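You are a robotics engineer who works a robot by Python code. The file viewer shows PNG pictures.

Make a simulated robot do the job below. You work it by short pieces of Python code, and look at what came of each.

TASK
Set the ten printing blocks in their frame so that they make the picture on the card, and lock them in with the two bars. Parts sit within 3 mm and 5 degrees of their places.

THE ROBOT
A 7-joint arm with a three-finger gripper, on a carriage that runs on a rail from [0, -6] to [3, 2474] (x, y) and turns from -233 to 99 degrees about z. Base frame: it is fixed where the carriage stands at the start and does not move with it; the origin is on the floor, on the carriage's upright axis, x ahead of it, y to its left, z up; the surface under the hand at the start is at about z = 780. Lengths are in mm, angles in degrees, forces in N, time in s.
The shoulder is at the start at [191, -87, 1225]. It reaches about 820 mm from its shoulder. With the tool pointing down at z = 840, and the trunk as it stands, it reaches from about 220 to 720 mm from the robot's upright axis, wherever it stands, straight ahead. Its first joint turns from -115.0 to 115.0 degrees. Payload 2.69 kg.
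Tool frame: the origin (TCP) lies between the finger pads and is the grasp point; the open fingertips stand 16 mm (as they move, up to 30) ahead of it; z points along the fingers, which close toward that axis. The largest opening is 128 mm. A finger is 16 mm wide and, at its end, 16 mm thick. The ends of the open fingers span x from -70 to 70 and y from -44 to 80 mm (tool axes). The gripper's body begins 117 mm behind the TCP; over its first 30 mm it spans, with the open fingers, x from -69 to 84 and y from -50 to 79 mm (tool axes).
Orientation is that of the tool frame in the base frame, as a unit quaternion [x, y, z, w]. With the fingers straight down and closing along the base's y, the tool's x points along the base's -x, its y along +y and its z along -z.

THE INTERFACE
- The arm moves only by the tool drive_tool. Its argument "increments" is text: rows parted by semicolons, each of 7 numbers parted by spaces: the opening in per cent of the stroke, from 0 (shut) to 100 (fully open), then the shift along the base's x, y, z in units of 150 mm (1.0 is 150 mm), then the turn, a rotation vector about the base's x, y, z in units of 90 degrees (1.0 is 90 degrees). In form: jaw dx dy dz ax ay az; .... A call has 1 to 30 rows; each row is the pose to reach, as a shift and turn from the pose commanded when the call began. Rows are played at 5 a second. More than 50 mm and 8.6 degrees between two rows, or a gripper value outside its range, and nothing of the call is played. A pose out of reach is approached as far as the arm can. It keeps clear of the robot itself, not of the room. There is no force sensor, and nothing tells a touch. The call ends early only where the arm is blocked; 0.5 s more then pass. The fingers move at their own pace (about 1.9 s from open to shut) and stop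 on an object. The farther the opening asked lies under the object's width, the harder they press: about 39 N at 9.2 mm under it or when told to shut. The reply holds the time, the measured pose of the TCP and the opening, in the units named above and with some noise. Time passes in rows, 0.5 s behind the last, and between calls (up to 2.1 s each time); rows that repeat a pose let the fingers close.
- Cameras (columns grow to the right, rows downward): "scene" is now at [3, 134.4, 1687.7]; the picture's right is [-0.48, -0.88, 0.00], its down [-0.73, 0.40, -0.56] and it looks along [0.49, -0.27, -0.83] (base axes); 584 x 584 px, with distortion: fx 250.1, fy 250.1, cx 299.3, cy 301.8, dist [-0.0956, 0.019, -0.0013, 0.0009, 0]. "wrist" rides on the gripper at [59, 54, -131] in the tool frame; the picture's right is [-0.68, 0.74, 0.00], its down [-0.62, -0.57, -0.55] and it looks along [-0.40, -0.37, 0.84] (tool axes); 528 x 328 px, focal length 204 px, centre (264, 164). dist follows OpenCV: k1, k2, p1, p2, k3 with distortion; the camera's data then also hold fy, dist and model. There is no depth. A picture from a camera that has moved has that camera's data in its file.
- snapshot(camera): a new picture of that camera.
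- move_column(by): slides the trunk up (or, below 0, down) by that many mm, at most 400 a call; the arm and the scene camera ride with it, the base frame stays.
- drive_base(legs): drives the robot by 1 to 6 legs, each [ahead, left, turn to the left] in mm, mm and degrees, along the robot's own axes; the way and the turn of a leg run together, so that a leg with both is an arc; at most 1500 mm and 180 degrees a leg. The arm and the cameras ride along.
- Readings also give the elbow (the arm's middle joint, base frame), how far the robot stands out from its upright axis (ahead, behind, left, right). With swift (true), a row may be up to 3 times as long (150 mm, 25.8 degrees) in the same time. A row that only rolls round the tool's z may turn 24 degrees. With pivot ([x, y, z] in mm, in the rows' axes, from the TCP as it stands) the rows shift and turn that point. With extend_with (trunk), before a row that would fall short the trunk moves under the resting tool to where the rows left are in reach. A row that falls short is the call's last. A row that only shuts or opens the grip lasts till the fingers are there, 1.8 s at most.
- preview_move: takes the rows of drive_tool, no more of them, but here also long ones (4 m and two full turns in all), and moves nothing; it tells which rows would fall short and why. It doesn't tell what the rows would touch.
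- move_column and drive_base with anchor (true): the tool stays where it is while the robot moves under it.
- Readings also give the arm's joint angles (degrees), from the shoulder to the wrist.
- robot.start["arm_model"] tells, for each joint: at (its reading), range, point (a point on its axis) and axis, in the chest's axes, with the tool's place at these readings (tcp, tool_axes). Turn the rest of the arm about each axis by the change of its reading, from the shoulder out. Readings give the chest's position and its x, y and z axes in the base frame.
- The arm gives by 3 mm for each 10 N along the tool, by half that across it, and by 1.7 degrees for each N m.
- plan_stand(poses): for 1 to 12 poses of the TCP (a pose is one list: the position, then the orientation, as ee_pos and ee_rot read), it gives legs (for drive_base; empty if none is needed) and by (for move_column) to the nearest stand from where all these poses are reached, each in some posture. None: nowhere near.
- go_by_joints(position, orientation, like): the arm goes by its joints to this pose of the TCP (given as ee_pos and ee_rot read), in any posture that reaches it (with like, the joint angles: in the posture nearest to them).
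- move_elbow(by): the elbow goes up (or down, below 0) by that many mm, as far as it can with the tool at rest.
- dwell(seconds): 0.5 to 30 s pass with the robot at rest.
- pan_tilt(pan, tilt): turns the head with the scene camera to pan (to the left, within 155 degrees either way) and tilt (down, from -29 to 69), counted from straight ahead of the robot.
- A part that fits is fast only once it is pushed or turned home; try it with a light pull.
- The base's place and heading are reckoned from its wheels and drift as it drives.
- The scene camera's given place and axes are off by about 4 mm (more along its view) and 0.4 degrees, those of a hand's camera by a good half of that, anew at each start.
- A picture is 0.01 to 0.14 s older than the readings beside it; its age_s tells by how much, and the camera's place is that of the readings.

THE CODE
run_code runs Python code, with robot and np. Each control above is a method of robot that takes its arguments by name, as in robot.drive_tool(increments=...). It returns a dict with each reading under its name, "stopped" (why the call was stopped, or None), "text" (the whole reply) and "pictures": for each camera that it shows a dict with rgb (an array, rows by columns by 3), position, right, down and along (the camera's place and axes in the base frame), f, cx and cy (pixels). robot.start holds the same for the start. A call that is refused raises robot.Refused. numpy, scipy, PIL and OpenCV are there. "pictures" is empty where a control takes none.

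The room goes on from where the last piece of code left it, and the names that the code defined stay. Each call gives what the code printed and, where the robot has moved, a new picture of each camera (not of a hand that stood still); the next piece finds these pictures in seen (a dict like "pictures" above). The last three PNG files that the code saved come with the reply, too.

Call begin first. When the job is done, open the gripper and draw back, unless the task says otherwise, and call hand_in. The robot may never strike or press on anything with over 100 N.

Request:
begin()

```text
The code runs in /workdir/runs/start0.
time_s: 0.0
ee_pos: [363.8, -295.0, 1079.6]
ee_rot: [0.0, 1.0, 0.0, 0.0]
finger_gap: 127.9
joint angles: [33.6, 16.6, 12.4, 128.3, -11.9, 45.7, -62.0]
elbow: [253.9, -157.9, 1515.1]
trunk travel left (down, up): [-862.0, 128.0]
robot x, y, heading: [-0.1, 2.3, 0.1]
stands out: [445.0, 218.0, 2684.0, 350.0]
chest position: [0.1, 1.4, 1245.0]
chest axes: [[1.0, 0.0, 0.0], [0.0, 1.0, 0.0], [0.0, 0.0, 1.0]]
head pan, tilt: [-28.6, 56.0]
at 0 s; pictures: scene, wrist
```

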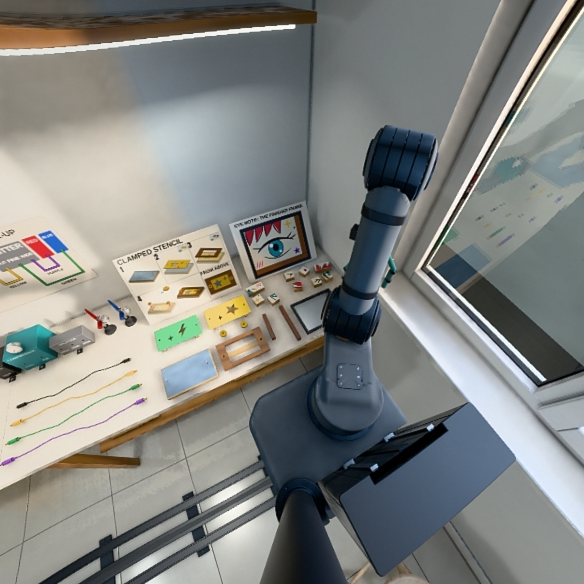

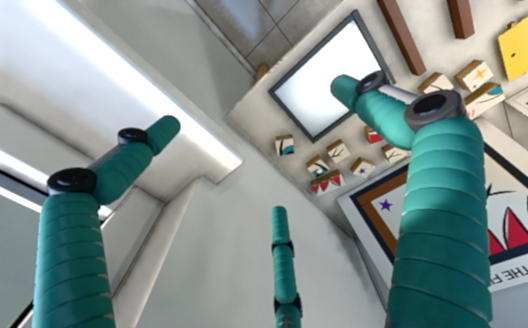

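```python
import cv2, json
from PIL import Image
s=robot.start
for k,v in s.items():
    if k not in('pictures',): print(k, v)
for c,p in s['pictures'].items():
    print(c,{k:v for k,v in p.items() if k!='rgb'})
im=s['pictures']['scene']['rgb']
Image.fromarray(im[190:370,200:380]).resize((1080,1080),Image.BICUBIC).save('a.png')
im=s['pictures']['wrist']['rgb']
Image.fromarray(im).resize((1584,984),Image.BICUBIC).save('b.png')
```

```text
stopped None
text time_s: 0.0
ee_pos: [363.8, -295.0, 1079.6]
ee_rot: [0.0, 1.0, 0.0, 0.0]
finger_gap: 127.9
joint angles: [33.6, 16.6, 12.4, 128.3, -11.9, 45.7, -62.0]
elbow: [253.9, -157.9, 1515.1]
trunk travel left (down, up): [-862.0, 128.0]
robot x, y, heading: [-0.1, 2.3, 0.1]
stands out: [445.0, 218.0, 2684.0, 350.0]
chest position: [0.1, 1.4, 1245.0]
chest axes: [[1.0, 0.0, 0.0], [0.0, 1.0, 0.0], [0.0, 0.0, 1.0]]
head pan, tilt: [-28.6, 56.0]
time_s 0.0
ee_pos [363.8, -295.0, 1079.6]
ee_rot [0.0, 1.0, 0.0, 0.0]
finger_gap 127.9
joint angles [33.6, 16.6, 12.4, 128.3, -11.9, 45.7, -62.0]
elbow [253.9, -157.9, 1515.1]
trunk travel left (down, up) [-862.0, 128.0]
robot x, y, heading [-0.1, 2.3, 0.1]
stands out [445.0, 218.0, 2684.0, 350.0]
chest position [0.1, 1.4, 1245.0]
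chest axes [[1.0, 0.0, 0.0], [0.0, 1.0, 0.0], [0.0, 0.0, 1.0]]
head pan, tilt [-28.6, 56.0]
arm_model {'at': [33.56, 16.56, 12.39, 128.32, -11.9, 45.7, -62.02], 'range': [[-112.0, 112.0], [-135.0, 135.0], [-18.0, 155.0], [2.0, 147.0], [-164.0, 164.0], [-164.0, 164.0], [-172.0, 172.0]], 'point': [[60.0, 0.0, -100.0], [190.8, -86.8, -20.0], [190.8, -86.8, 0.0], [252.4, -160.4, 273.0], [300.1, -217.5, 237.5], [364.4, -294.5, 114.8], [364.4, -294.5, 44.8]], 'axis': [[0.0, 0.0, -1.0], [0.0, 0.0, -1.0], [0.7673, 0.6413, 0.0], [0.7673, 0.6413, 0.0], [0.4061, -0.4859, -0.7739], [0.7647, 0.4064, -0.5002], [-0.0001, 0.0001, -1.0]], 'slides': [False, False, False, False, False, False, False], 'tcp': [364.4, -294.5, -165.2], 'tool_axes': [[-1.0, 0.0, 0.0001], [0.0, 1.0, 0.0001], [-0.0001, 0.0001, -1.0]]}
scene {'position': array([   3. ,  134.4, 1687.7]), 'right': array([-0.4789, -0.8779,  0.    ]), 'down': array([-0.7276,  0.3969, -0.5595]), 'along': array([ 0.4912, -0.2679, -0.8288]), 'f': 250.1, 'cx': 299.3, 'cy': 301.8, 'fy': 250.1, 'dist': array([-0.0956,  0.019 , -0.0013,  0.0009,  0.    ]), 'model': 'radial', 'age_s': 0.025}
wrist {'position': array([ 304.3, -240.2, 1210.2]), 'right': array([ 0.6769,  0.7361, -0.0016]), 'down': array([ 0.6154, -0.5647,  0.5498]), 'along': array([ 0.4039, -0.3731, -0.8352]), 'f': 204.0, 'cx': 264.0, 'cy': 164.0, 'age_s': 0.03}
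at 0 s; pictures: a.png, b.png
```

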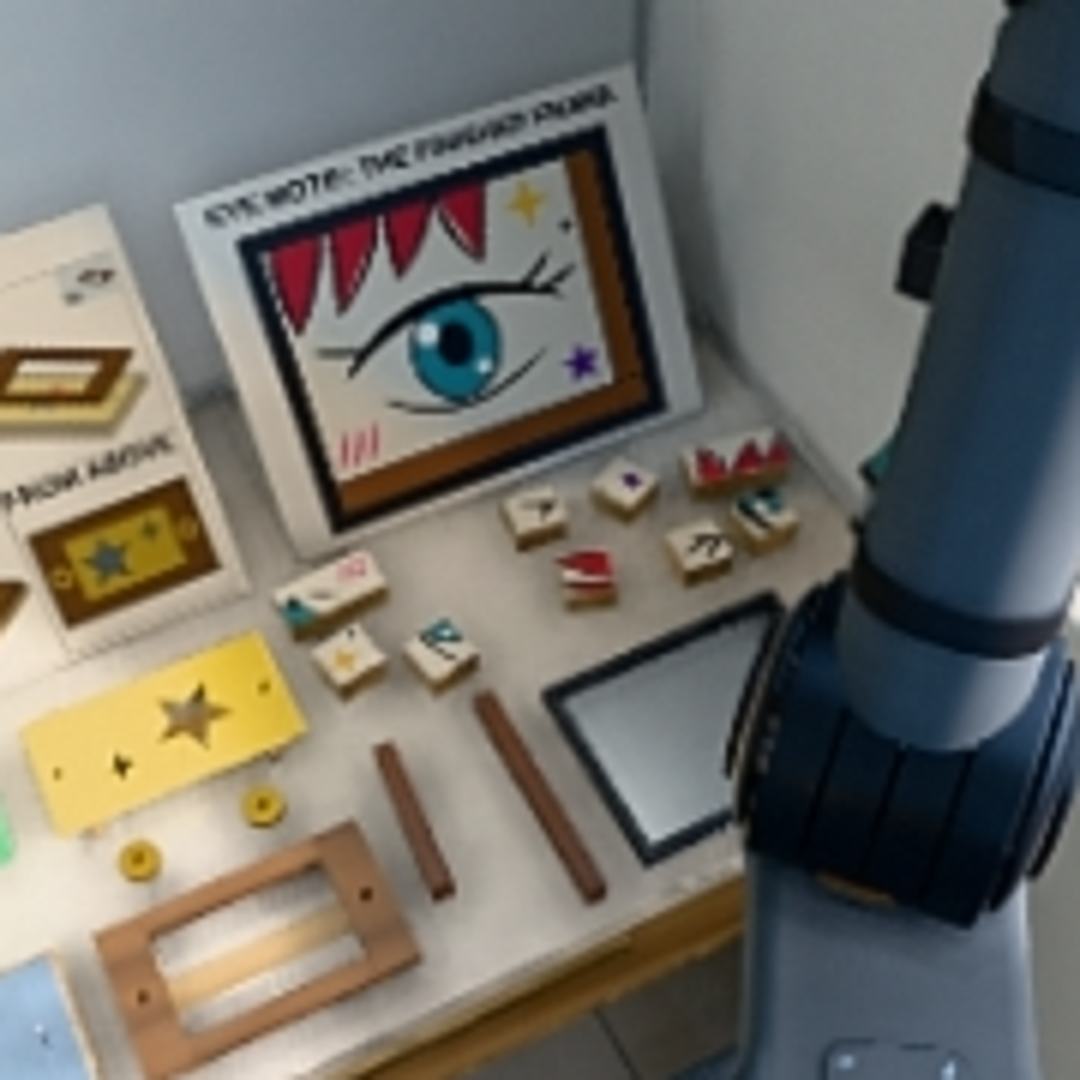

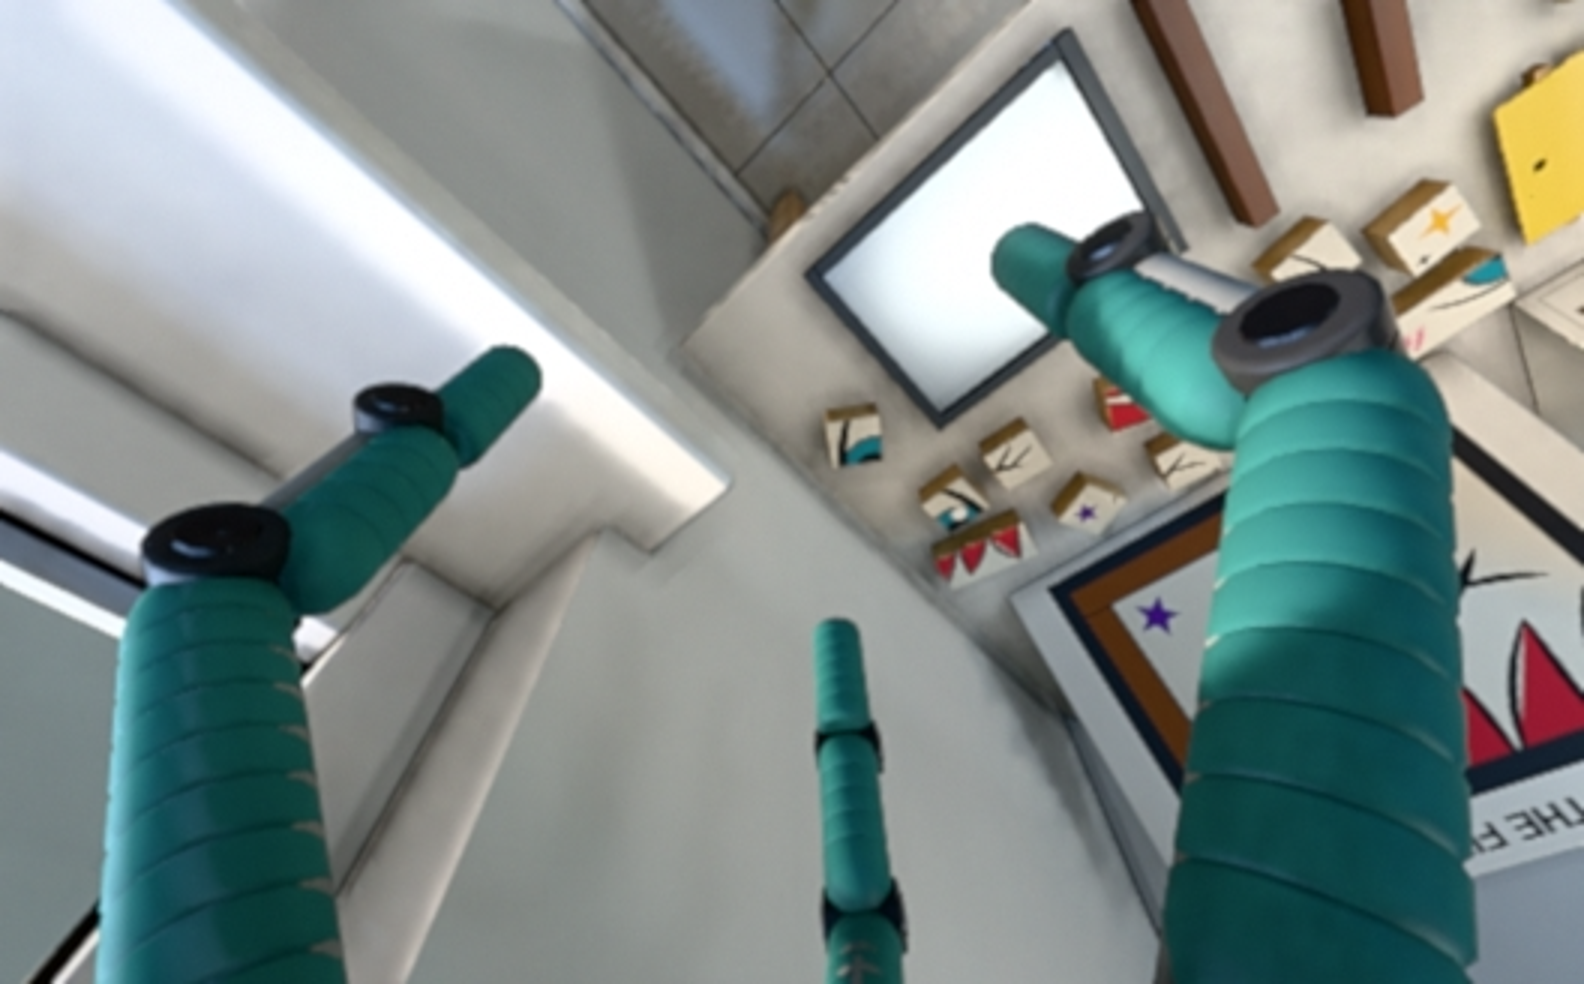

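```python
from scipy.spatial.transform import Rotation as Rot
from PIL import ImageDraw
def proj(p,P):
    P=np.asarray(P,float); d=P-p['position']
    z=d@p['along']; x=d@p['right']/z; y=d@p['down']/z
    if 'dist' in p:
        k1,k2,p1,p2,k3=p['dist']; r2=x*x+y*y; g=1+k1*r2+k2*r2**2+k3*r2**3
        x,y=x*g+2*p1*x*y+p2*(r2+2*x*x), y*g+p1*(r2+2*y*y)+2*p2*x*y
    return np.stack([p['cx']+p['f']*x,p['cy']+p.get('fy',p['f'])*y],-1),z
def ray(p,u,v):
    x=(u-p['cx'])/p['f']; y=(v-p['cy'])/p.get('fy',p['f'])
    if 'dist' in p:
        K=np.array([[p['f'],0,p['cx']],[0,p['fy'],p['cy']],[0,0,1]])
        x,y=cv2.undistortPoints(np.array([[[u,v]]],float),K,np.array(p['dist']))[0,0]
    d=p['along']+x*p['right']+y*p['down']; return d/np.linalg.norm(d)
def back(p,u,v,z):
    d=ray(p,u,v); return p['position']+d*(z-p['position'][2])/d[2]
def ortho(p,x0,x1,y0,y1,z,s=3,grid=50,interp=cv2.INTER_CUBIC):
    # picture up = +x, right = -y
    xs=x1-(np.arange(int((x1-x0)*s))+.5)/s; ys=y1-(np.arange(int((y1-y0)*s))+.5)/s
    Y,X=np.meshgrid(ys,xs); P=np.stack([X,Y,np.full_like(X,z)],-1)
    uv,zz=proj(p,P); uv[zz<=0]=-100
    o=cv2.remap(p['rgb'],uv[...,0].astype('f4'),uv[...,1].astype('f4'),interp)
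    if grid:
        o=o.copy()
        for x in range(int(np.ceil(x0/grid))*grid,int(x1)+1,grid):
            r=int((x1-x)*s); cv2.line(o,(0,r),(12,r),(255,0,0),1); cv2.putText(o,str(x),(14,r+4),0,.4,(255,0,0),1)
            for y in range(int(np.ceil(y0/grid))*grid,int(y1)+1,grid):
                c=int((y1-y)*s); cv2.drawMarker(o,(c,r),(0,200,0),cv2.MARKER_CROSS,7,1)
        for y in range(int(np.ceil(y0/grid))*grid,int(y1)+1,grid):
            c=int((y1-y)*s); cv2.line(o,(c,0),(c,12),(255,0,0),1); cv2.putText(o,str(y),(c-14,24),0,.4,(255,0,0),1)
    return o
def save(a,n): Image.fromarray(a).save(n)
save(ortho(s['pictures']['scene'],250,800,-450,250,790,1.6),'a.png')
save(ortho(s['pictures']['wrist'],250,800,-450,250,790,1.6),'b.png')
```

```text
at 0 s; pictures: a.png, b.png
```

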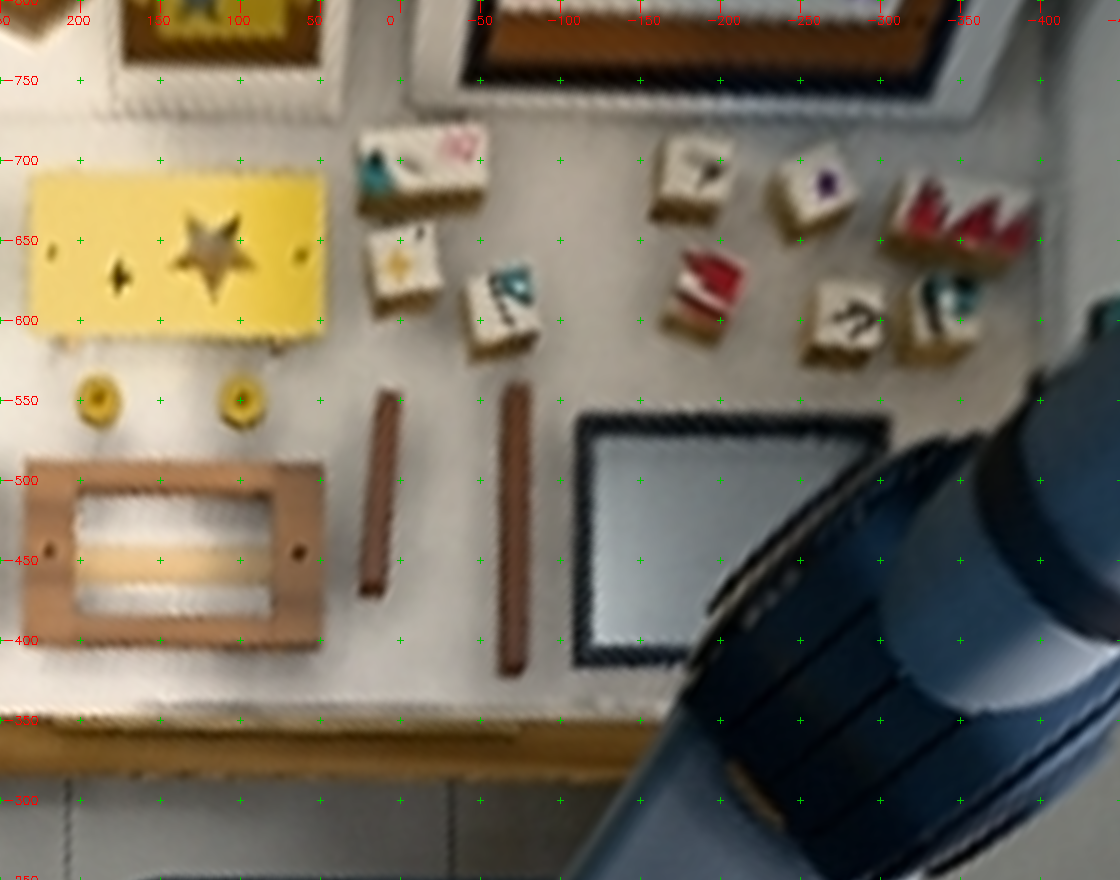

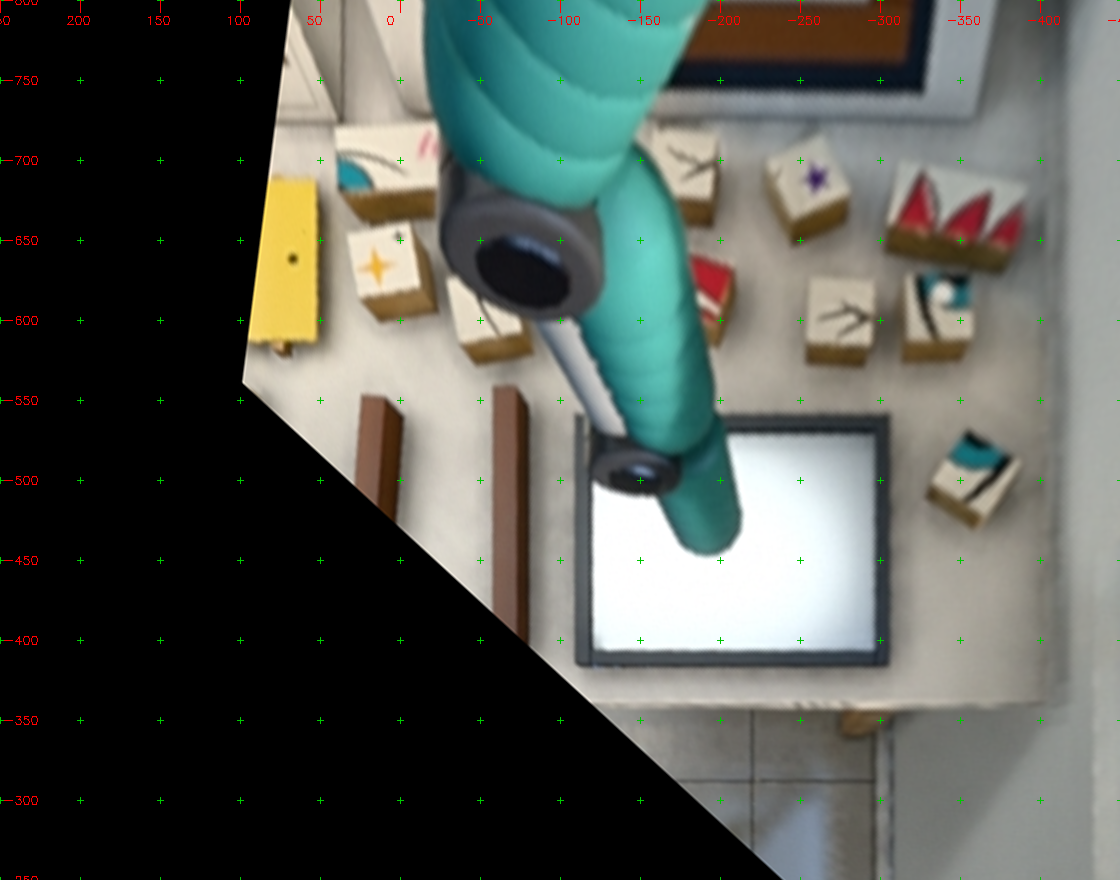

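```python
R0=Rot.from_quat([0,1,0,0])
def RY(psi,tilt=None):
    r=Rot.from_euler('z',psi,degrees=True)*R0
    if tilt is not None: r=Rot.from_rotvec(np.radians(tilt))*r
    return r
class S: pass
st=S(); st.p=np.array(s['ee_pos'],float); st.R=Rot.from_quat(s['ee_rot']); st.jaw=100.; st.last=s
def mkrows(way,step=40,astep=8):
    rows=[]; p=st.p.copy(); R=st.R; j=st.jaw
    for w in way:
        p2=np.array(w.get('p',p),float) if w.get('p') is not None else p
        R2=w.get('R') if w.get('R') is not None else R
        j2=w.get('jaw') if w.get('jaw') is not None else j
        rv=(R2*R.inv()).as_rotvec()
        n=max(1,int(np.ceil(max(np.linalg.norm(p2-p)/w.get('step',step),np.degrees(np.linalg.norm(rv))/w.get('astep',astep))-1e-6)),w.get('n',1))
        for i in range(1,n+1):
            t=i/n; rows.append((j+(j2-j)*t if w.get('ramp') else j2,p+(p2-p)*t,Rot.from_rotvec(rv*t)*R))
        for i in range(w.get('hold',0)): rows.append((j2,p2,R2))
        p,R,j=p2,R2,j2
    return rows
def fmt(rows):
    return '; '.join('%.2f %.5f %.5f %.5f %.5f %.5f %.5f'%(j,*((p-st.p)/150),*((R*st.R.inv()).as_rotvec()/(np.pi/2))) for j,p,R in rows)
def yaw_of(R):
    m=(R*R0.inv()); return m.as_euler('zyx',degrees=True)
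def show(r):
    print('t',r['time_s'],'pos',r['ee_pos'],'err',np.round(np.array(r['ee_pos'])-st.p,1),'rot',np.round(yaw_of(Rot.from_quat(r['ee_rot'])),1),'gap',r['finger_gap'],'J',r['joint angles'],'stop',r['stopped'])
def run(way,quiet=False,**kw):
    rows=mkrows(way,**kw)
    while rows:
        ch,rows=rows[:30],rows[30:]
        r=robot.drive_tool(increments=fmt(ch))
        st.last=r
        st.jaw,st.p,st.R=ch[-1][0],ch[-1][1].copy(),ch[-1][2]
        if r['stopped'] or np.linalg.norm(np.array(r['ee_pos'])-st.p)>8:
            print('!!',r['text']); show(r); raise RuntimeError('stopped/short')
    if not quiet: show(r)
    return r
def go(p=None,R=None,jaw=None,quiet=False,**kw):
    if R is not None and not isinstance(R,Rot): R=RY(R)
    return run([dict(p=p,R=R,jaw=jaw,**kw)],quiet=quiet)
def prev(way,**kw):
    print(robot.preview_move(increments=fmt(mkrows(way,step=1000,astep=80)))['text'])
pics={}
def snap(name,cam='wrist'):
    r=robot.snapshot(camera=cam); p=r['pictures'][cam]; p=dict(p); 
    for k in('ee_pos','ee_rot','finger_gap'): p[k]=r.get(k,st.last.get(k))
    pics[name]=p; return p
def big(p,k=3,box=None):
    im=p['rgb'] if box is None else p['rgb'][box[1]:box[3],box[0]:box[2]]
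    return cv2.resize(im,None,fx=k,fy=k,interpolation=cv2.INTER_CUBIC)
pics['w0']=s['pictures']['wrist']; pics['s0']=s['pictures']['scene']
prev([dict(p=[500,-180,1000],R=RY(42.7))])
r=go([500,-180,1000],42.7,jaw=100)
print(r['text'])
p=snap('w1'); print(robot.snapshot(camera='wrist')['text'])
save(big(p),'a.png')
```

```text
every row is in reach
t 1.9 pos [499.3, -180.3, 1001.1] err [-0.7 -0.3  1.1] rot [42.9 -0.1  0.1] gap 127.9 J [20.4, 2.7, 31.2, 121.2, -8.1, 32.0, -74.3] stop None
time_s: 1.9
ee_pos: [499.3, -180.3, 1001.1]
ee_rot: [-0.366, 0.931, 0.001, 0.001]
finger_gap: 127.9
joint angles: [20.4, 2.7, 31.2, 121.2, -8.1, 32.0, -74.3]
elbow: [370.6, -124.5, 1474.0]
joints allow a turn about the tool's z of: [260.0, -110.0]
trunk travel left (down, up): [-862.0, 128.0]
robot x, y, heading: [-0.1, 2.3, 0.1]
stands out: [587.0, 219.0, 2684.0, 266.0]
chest position: [-0.1, 1.0, 1245.0]
chest axes: [[1.0, 0.0, 0.0002], [0.0, 1.0, 0.0003], [-0.0002, -0.0003, 1.0]]
head pan, tilt: [-28.6, 56.0]
taken
at 2 s; pictures: scene, wrist, a.png
```

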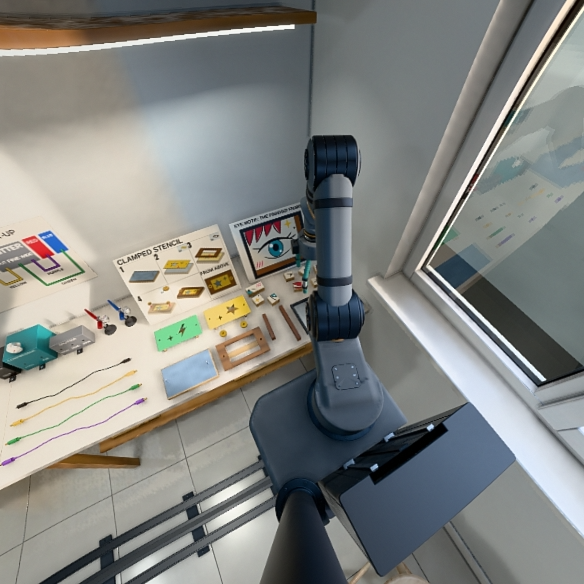

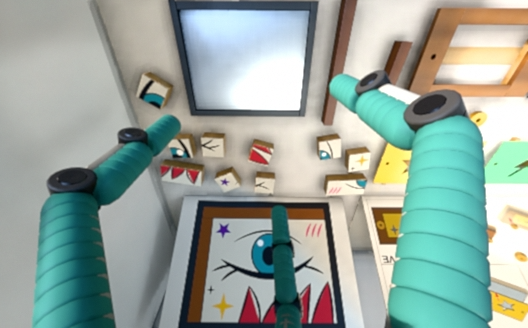

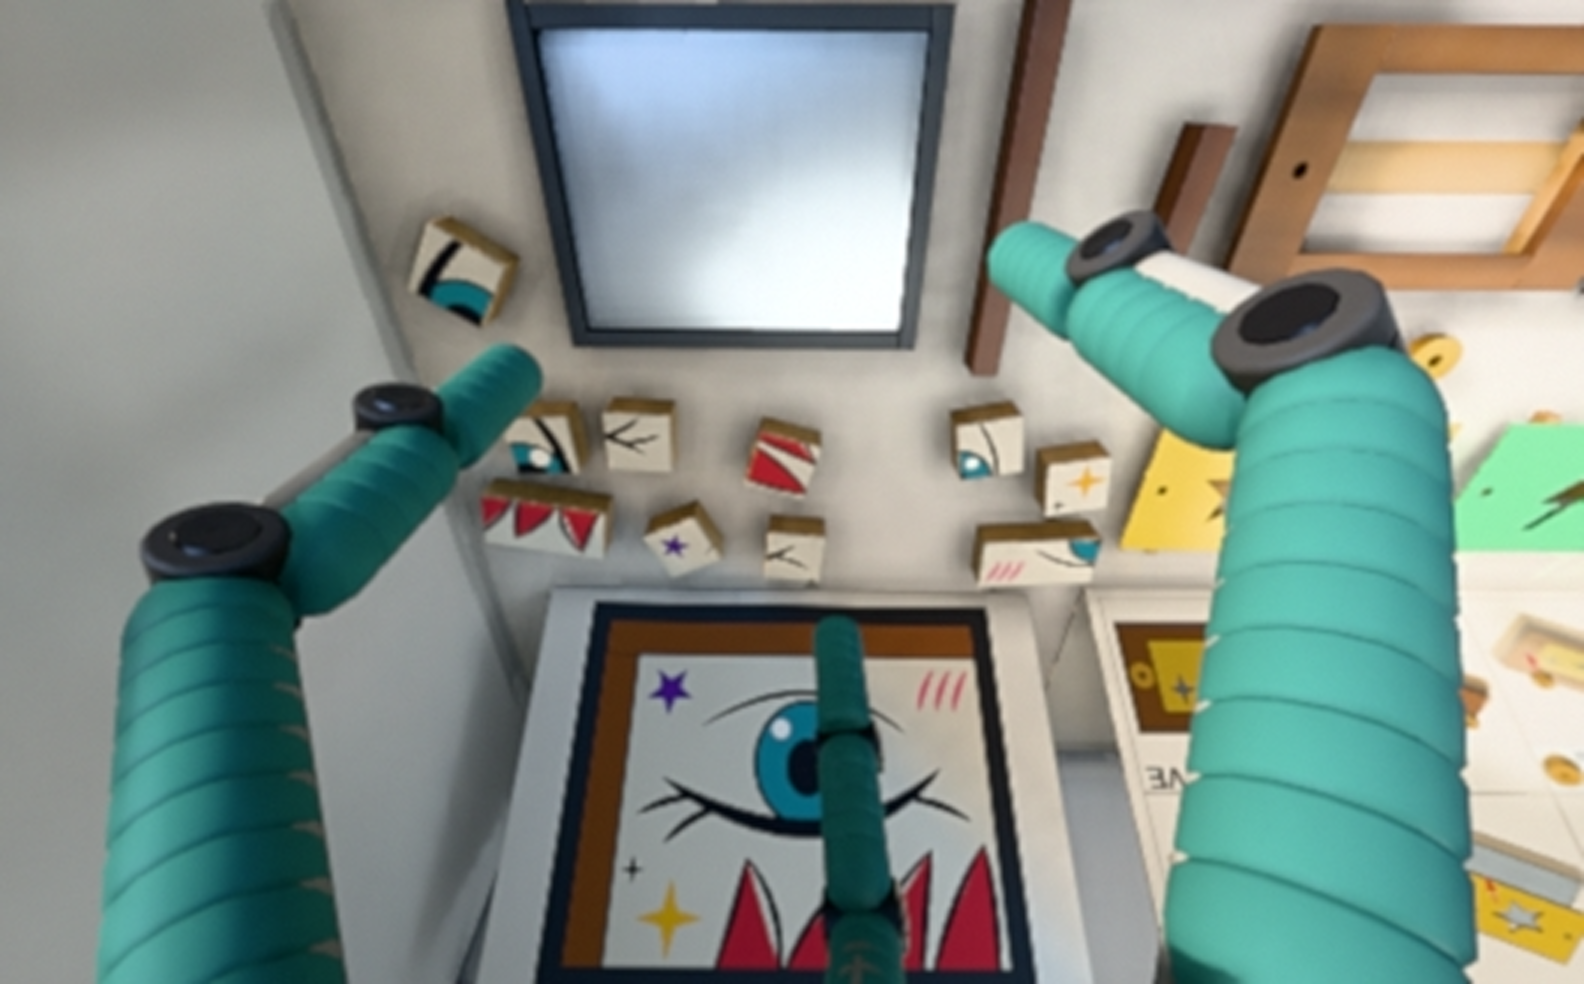

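```python
def shot(name,p=None,R=None,jaw=None):
    r=go(p,R,jaw,hold=1,quiet=True)
    q=dict(r['pictures']['wrist'])
    for k in('ee_pos','ee_rot','finger_gap'): q[k]=r[k]
    q['cmd_p']=st.p.copy(); q['cmd_R']=st.R; q['J']=r['joint angles']
    pics[name]=q
    if 'scene' in r['pictures']: pics[name+'_s']=r['pictures']['scene']
    show(r); return q
q=shot('card',[640,-190,990],RY(42.7,[0,-40,0]))
save(big(q)[::-1,::-1].copy(),'a.png')
```

```text
Traceback (most recent call last):
  File "code4", line 10, in <module>
    q=shot('card',[640,-190,990],RY(42.7,[0,-40,0]))
  File "code4", line 4, in shot
    q=dict(r['pictures']['wrist'])
           ~~~~~~~~~~~~~^^^^^^^^^
KeyError: 'wrist'
at 4 s; pictures: scene, wrist
```

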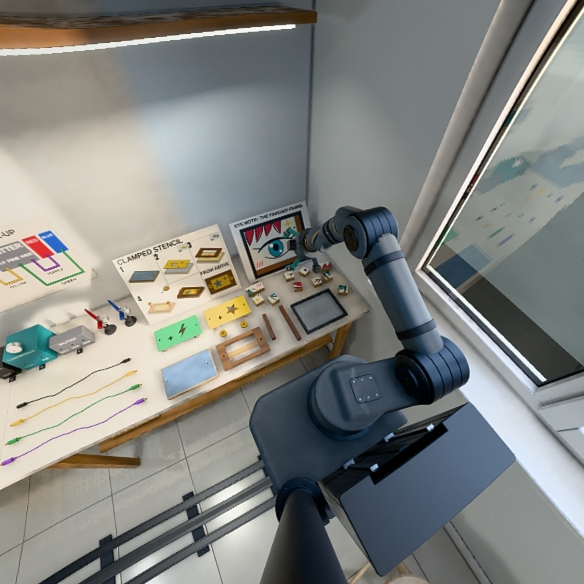

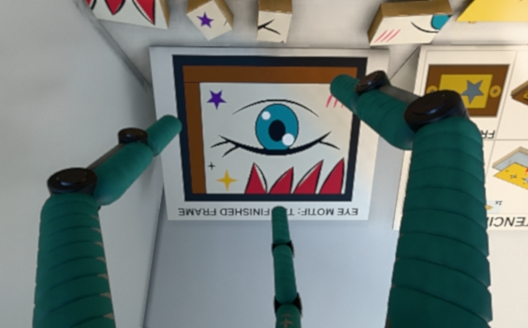

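```python
def snap(name,cam='wrist'):
    r=robot.snapshot(camera=cam); q=dict(r['pictures'][cam])
    for k in('ee_pos','ee_rot','finger_gap'): q[k]=st.last[k]
    q['cmd_p']=st.p.copy(); q['cmd_R']=st.R; q['J']=st.last['joint angles']; q['jaw']=st.jaw
    pics[name]=q; return q
def shot(name,p=None,R=None,jaw=None,**kw):
    r=go(p,R,jaw,hold=1,quiet=True,**kw); show(r)
    return snap(name)
print(st.last['text'])
q=snap('card')
print({k:v for k,v in q.items() if k!='rgb'})
save(big(q,5,(140,30,400,230))[::-1,::-1].copy(),'a.png')
```

```text
time_s: 4.0
ee_pos: [640.3, -189.1, 991.4]
ee_rot: [-0.34, 0.876, -0.123, 0.318]
finger_gap: 127.9
joint angles: [105.4, -100.5, 59.6, 79.8, 72.7, 3.8, -120.8]
elbow: [282.2, -175.1, 1362.4]
joints allow a turn about the tool's z of: [360.0, -80.0]
trunk travel left (down, up): [-862.0, 128.0]
robot x, y, heading: [-0.1, 2.3, 0.1]
stands out: [712.0, 218.0, 2684.0, 276.0]
chest position: [0.2, 1.3, 1245.0]
chest axes: [[1.0, 0.0, -0.0001], [0.0, 1.0, 0.0001], [0.0001, -0.0001, 1.0]]
head pan, tilt: [-28.6, 56.0]
{'position': array([ 495.4, -189.8, 1041.1]), 'right': array([8.e-04, 1.e+00, 8.e-04]), 'down': array([ 2.903e-01, -9.000e-04,  9.570e-01]), 'along': array([ 9.570e-01, -5.000e-04, -2.903e-01]), 'f': 204.0, 'cx': 264.0, 'cy': 164.0, 'age_s': 0.045, 'ee_pos': [640.3, -189.1, 991.4], 'ee_rot': [-0.34, 0.876, -0.123, 0.318], 'finger_gap': 127.9, 'cmd_p': array([ 640., -190.,  990.]), 'cmd_R': Rotation.from_matrix(array([[-0.56297724, -0.51950045,  0.64278761],
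                            [-0.67815967,  0.7349146 ,  0.        ],
                            [-0.472394  , -0.43591263, -0.76604444]])), 'J': [105.4, -100.5, 59.6, 79.8, 72.7, 3.8, -120.8], 'jaw': 100}
at 4 s; pictures: a.png
```

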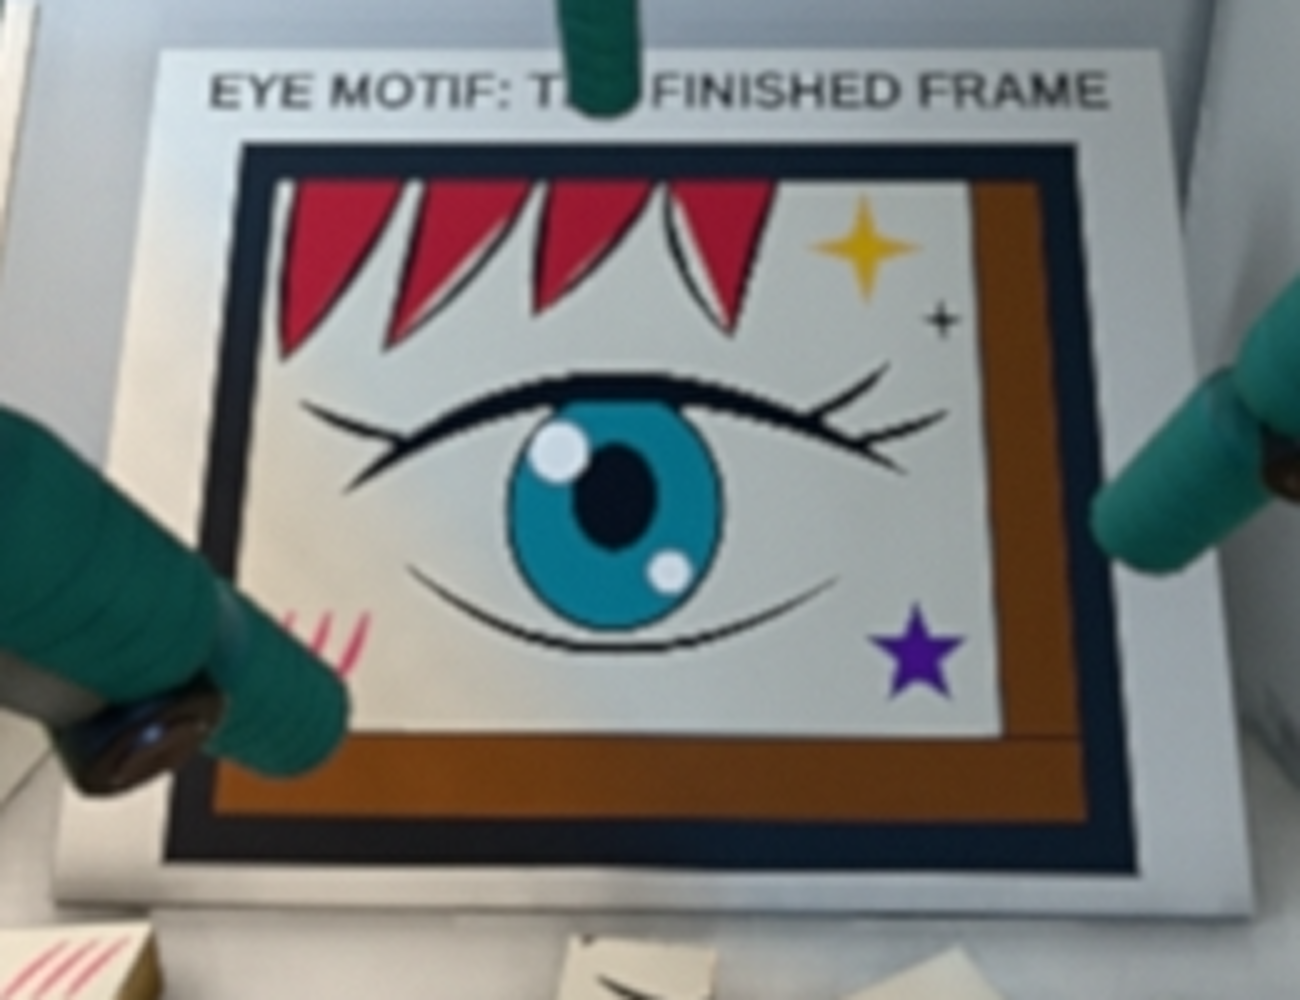

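```python
q=pics['card']
src=np.array([[275,180],[970,181],[1001,738],[229,733]],float)
# in enlarged flipped crop -> rectify
im=big(q,5,(140,30,400,230))[::-1,::-1].copy()
H=cv2.getPerspectiveTransform(src.astype('f4'),np.array([[100,100],[900,100],[900,700],[100,700]],'f4'))
cardr=cv2.warpPerspective(im,H,(1100,900))
o=cardr.copy()
for i in range(5): cv2.line(o,(100+200*i,100),(100+200*i,700),(0,255,0),1)
for i in range(4): cv2.line(o,(100,100+200*i),(900,100+200*i),(0,255,0),1)
save(o,'a.png')
q=shot('v1',[560,-180,920],42.7)
print(st.last['text'])
save(big(q),'b.png')
```

```text
t 6.5 pos [559.9, -178.0, 921.3] err [-0.1  2.   1.3] rot [42.6 -0.1  0. ] gap 127.9 J [13.3, 9.0, 51.0, 104.2, -7.1, 28.7, -72.5] stop None
time_s: 6.5
ee_pos: [559.9, -178.0, 921.3]
ee_rot: [-0.363, 0.932, 0.0, 0.001]
finger_gap: 127.9
joint angles: [13.3, 9.0, 51.0, 104.2, -7.1, 28.7, -72.5]
elbow: [440.6, -128.9, 1397.0]
joints allow a turn about the tool's z of: [260.0, -110.0]
trunk travel left (down, up): [-862.0, 128.0]
robot x, y, heading: [-0.1, 2.3, 0.1]
stands out: [648.0, 219.0, 2684.0, 265.0]
chest position: [0.5, 1.6, 1245.0]
chest axes: [[1.0, 0.0, -0.0003], [0.0, 1.0, -0.0002], [0.0003, 0.0002, 1.0]]
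head pan, tilt: [-28.6, 56.0]
at 6 s; pictures: scene, wrist, a.png, b.png
```

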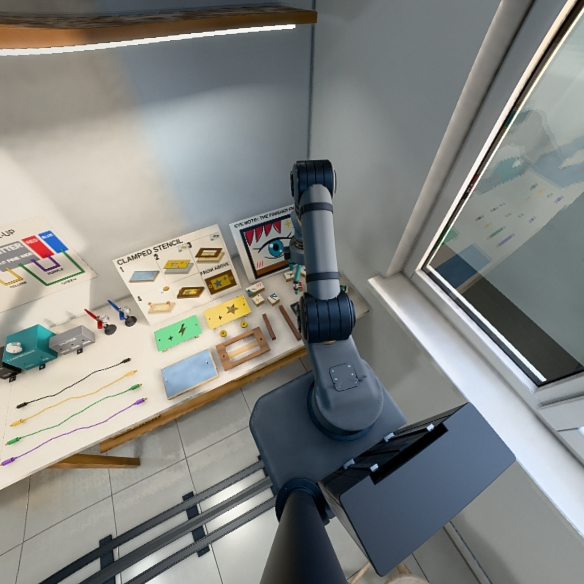

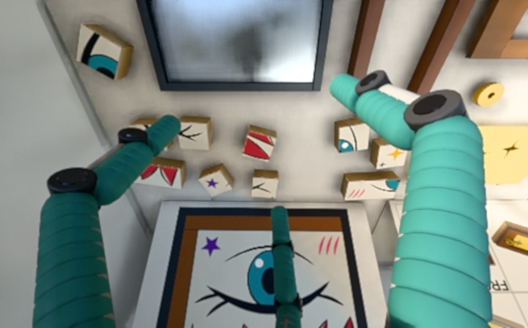

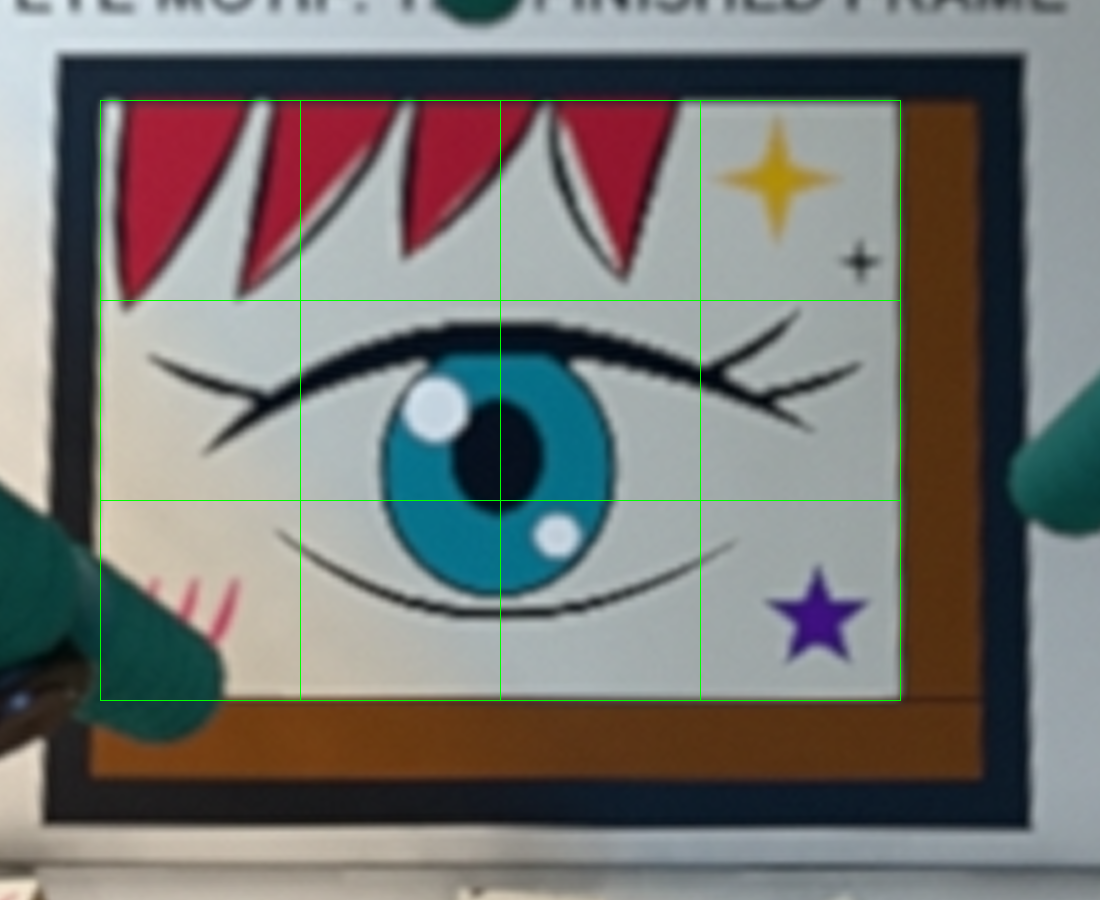

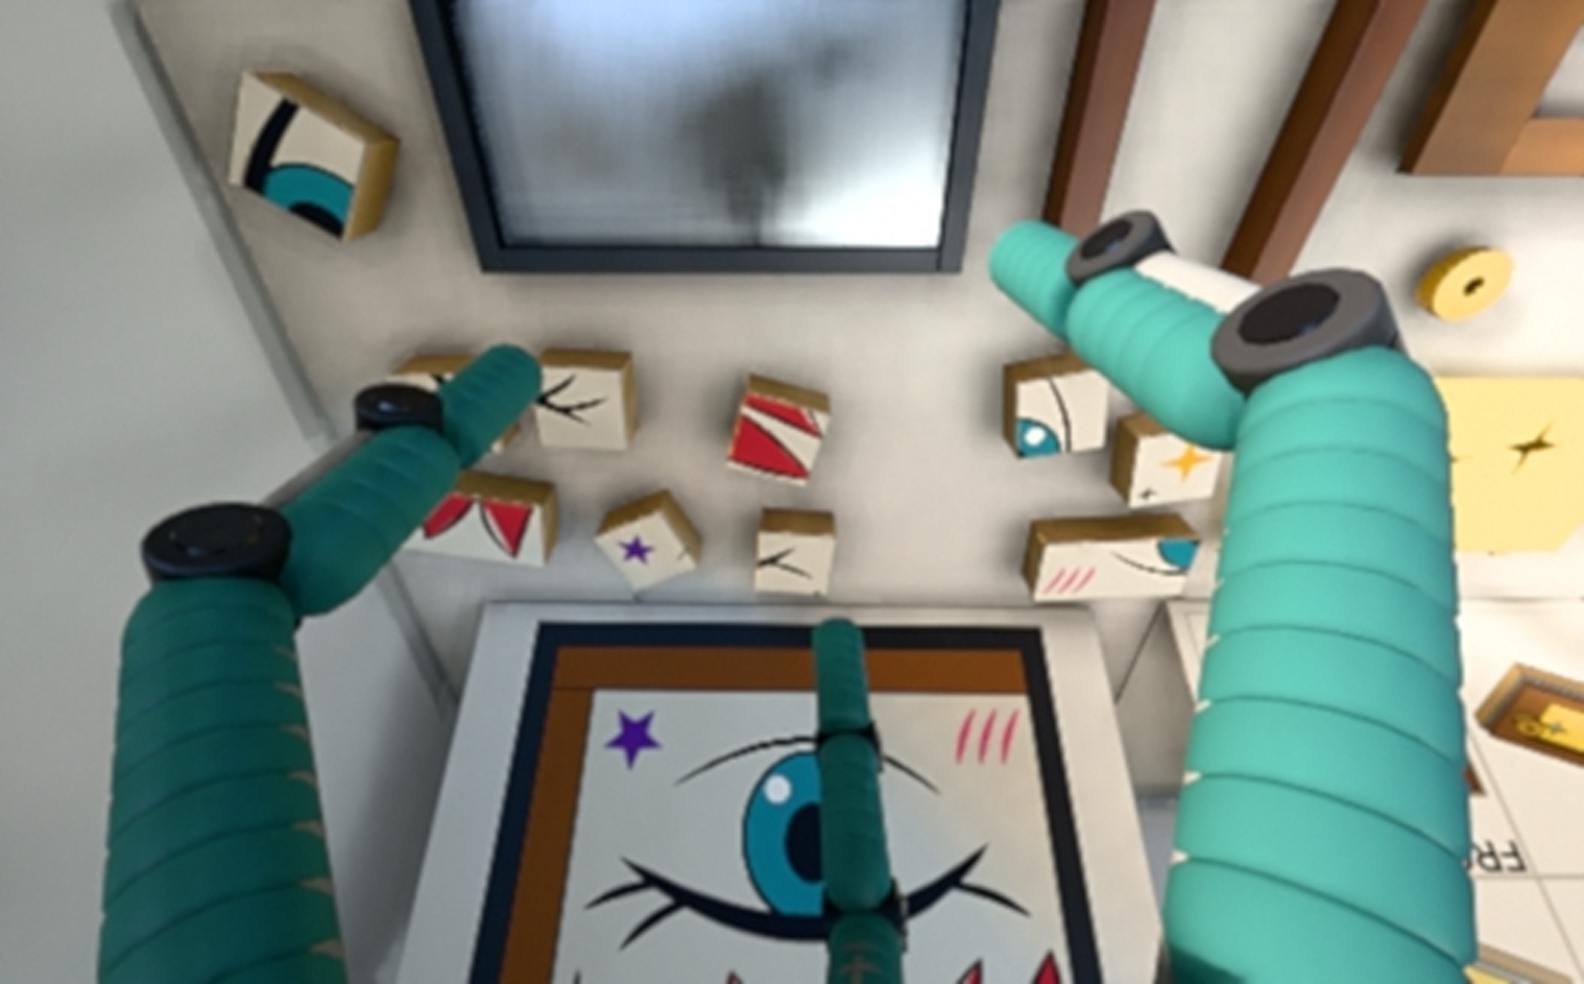

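```python
views=[('v2',[650,-230,900],42.7),('v3',[660,-60,900],42.7),('v4',[500,-40,900],42.7),('v5',[470,-200,900],42.7),
       ('v6',[470,-250,900],-47.3),('v7',[620,-260,900],-47.3),('v8',[600,-110,900],-47.3),('v9',[460,-100,900],-47.3)]
for n,p,y in views: shot(n,p,y)
def sheet(names,k=1.5,cols=2):
    ims=[cv2.resize(pics[n]['rgb'],None,fx=k,fy=k,interpolation=cv2.INTER_CUBIC) for n in names]
    while len(ims)%cols: ims.append(ims[0]*0)
    return np.vstack([np.hstack(ims[i:i+cols]) for i in range(0,len(ims),cols)])
save(sheet(['v2','v3','v4','v5']),'a.png'); save(sheet(['v6','v7','v8','v9']),'b.png')
```

```text
t 7.7 pos [651.6, -228.0, 901.7] err [1.6 2.  1.7] rot [42.7 -0.1  0. ] gap 127.9 J [18.2, 3.9, 69.6, 62.8, -14.7, 55.6, -79.6] stop None
t 9.2 pos [661.0, -61.3, 900.1] err [ 1.  -1.3  0.1] rot [42.6 -0.1 -0.1] gap 127.9 J [5.5, 0.4, 63.7, 77.9, -11.5, 44.5, -60.0] stop None
t 10.8 pos [499.4, -39.9, 900.5] err [-0.6  0.1  0.5] rot [42.6 -0.3 -0. ] gap 127.9 J [3.6, 2.3, 47.9, 129.2, 0.5, 3.1, -50.6] stop None
t 12.5 pos [472.3, -197.9, 900.1] err [2.3 2.1 0.1] rot [42.6 -0.1  0. ] gap 127.9 J [22.5, 5.1, 48.7, 124.7, -0.6, 7.5, -73.4] stop None
t 15.2 pos [471.5, -249.5, 900.2] err [1.5 0.5 0.2] rot [-47.5   0.1   0.3] gap 127.9 J [15.0, 24.0, 50.9, 115.4, -3.6, 16.1, 3.9] stop None
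t 16.7 pos [620.3, -258.8, 898.7] err [ 0.3  1.2 -1.3] rot [-47.3   0.2   0.1] gap 127.9 J [17.0, 10.4, 66.9, 70.0, -13.2, 50.4, 6.5] stop None
t 18.1 pos [601.8, -110.3, 899.4] err [ 1.8 -0.3 -0.6] rot [-47.4   0.1   0. ] gap 127.9 J [2.5, 12.4, 57.2, 95.5, -8.1, 31.6, 24.2] stop None
t 19.5 pos [459.4, -99.2, 899.7] err [-0.6  0.8 -0.3] rot [-47.   -0.1  -0. ] gap 127.9 J [-0.3, 22.7, 47.4, 134.4, -0.1, -2.2, 26.0] stop None
at 19 s; pictures: scene, wrist, a.png, b.png
```

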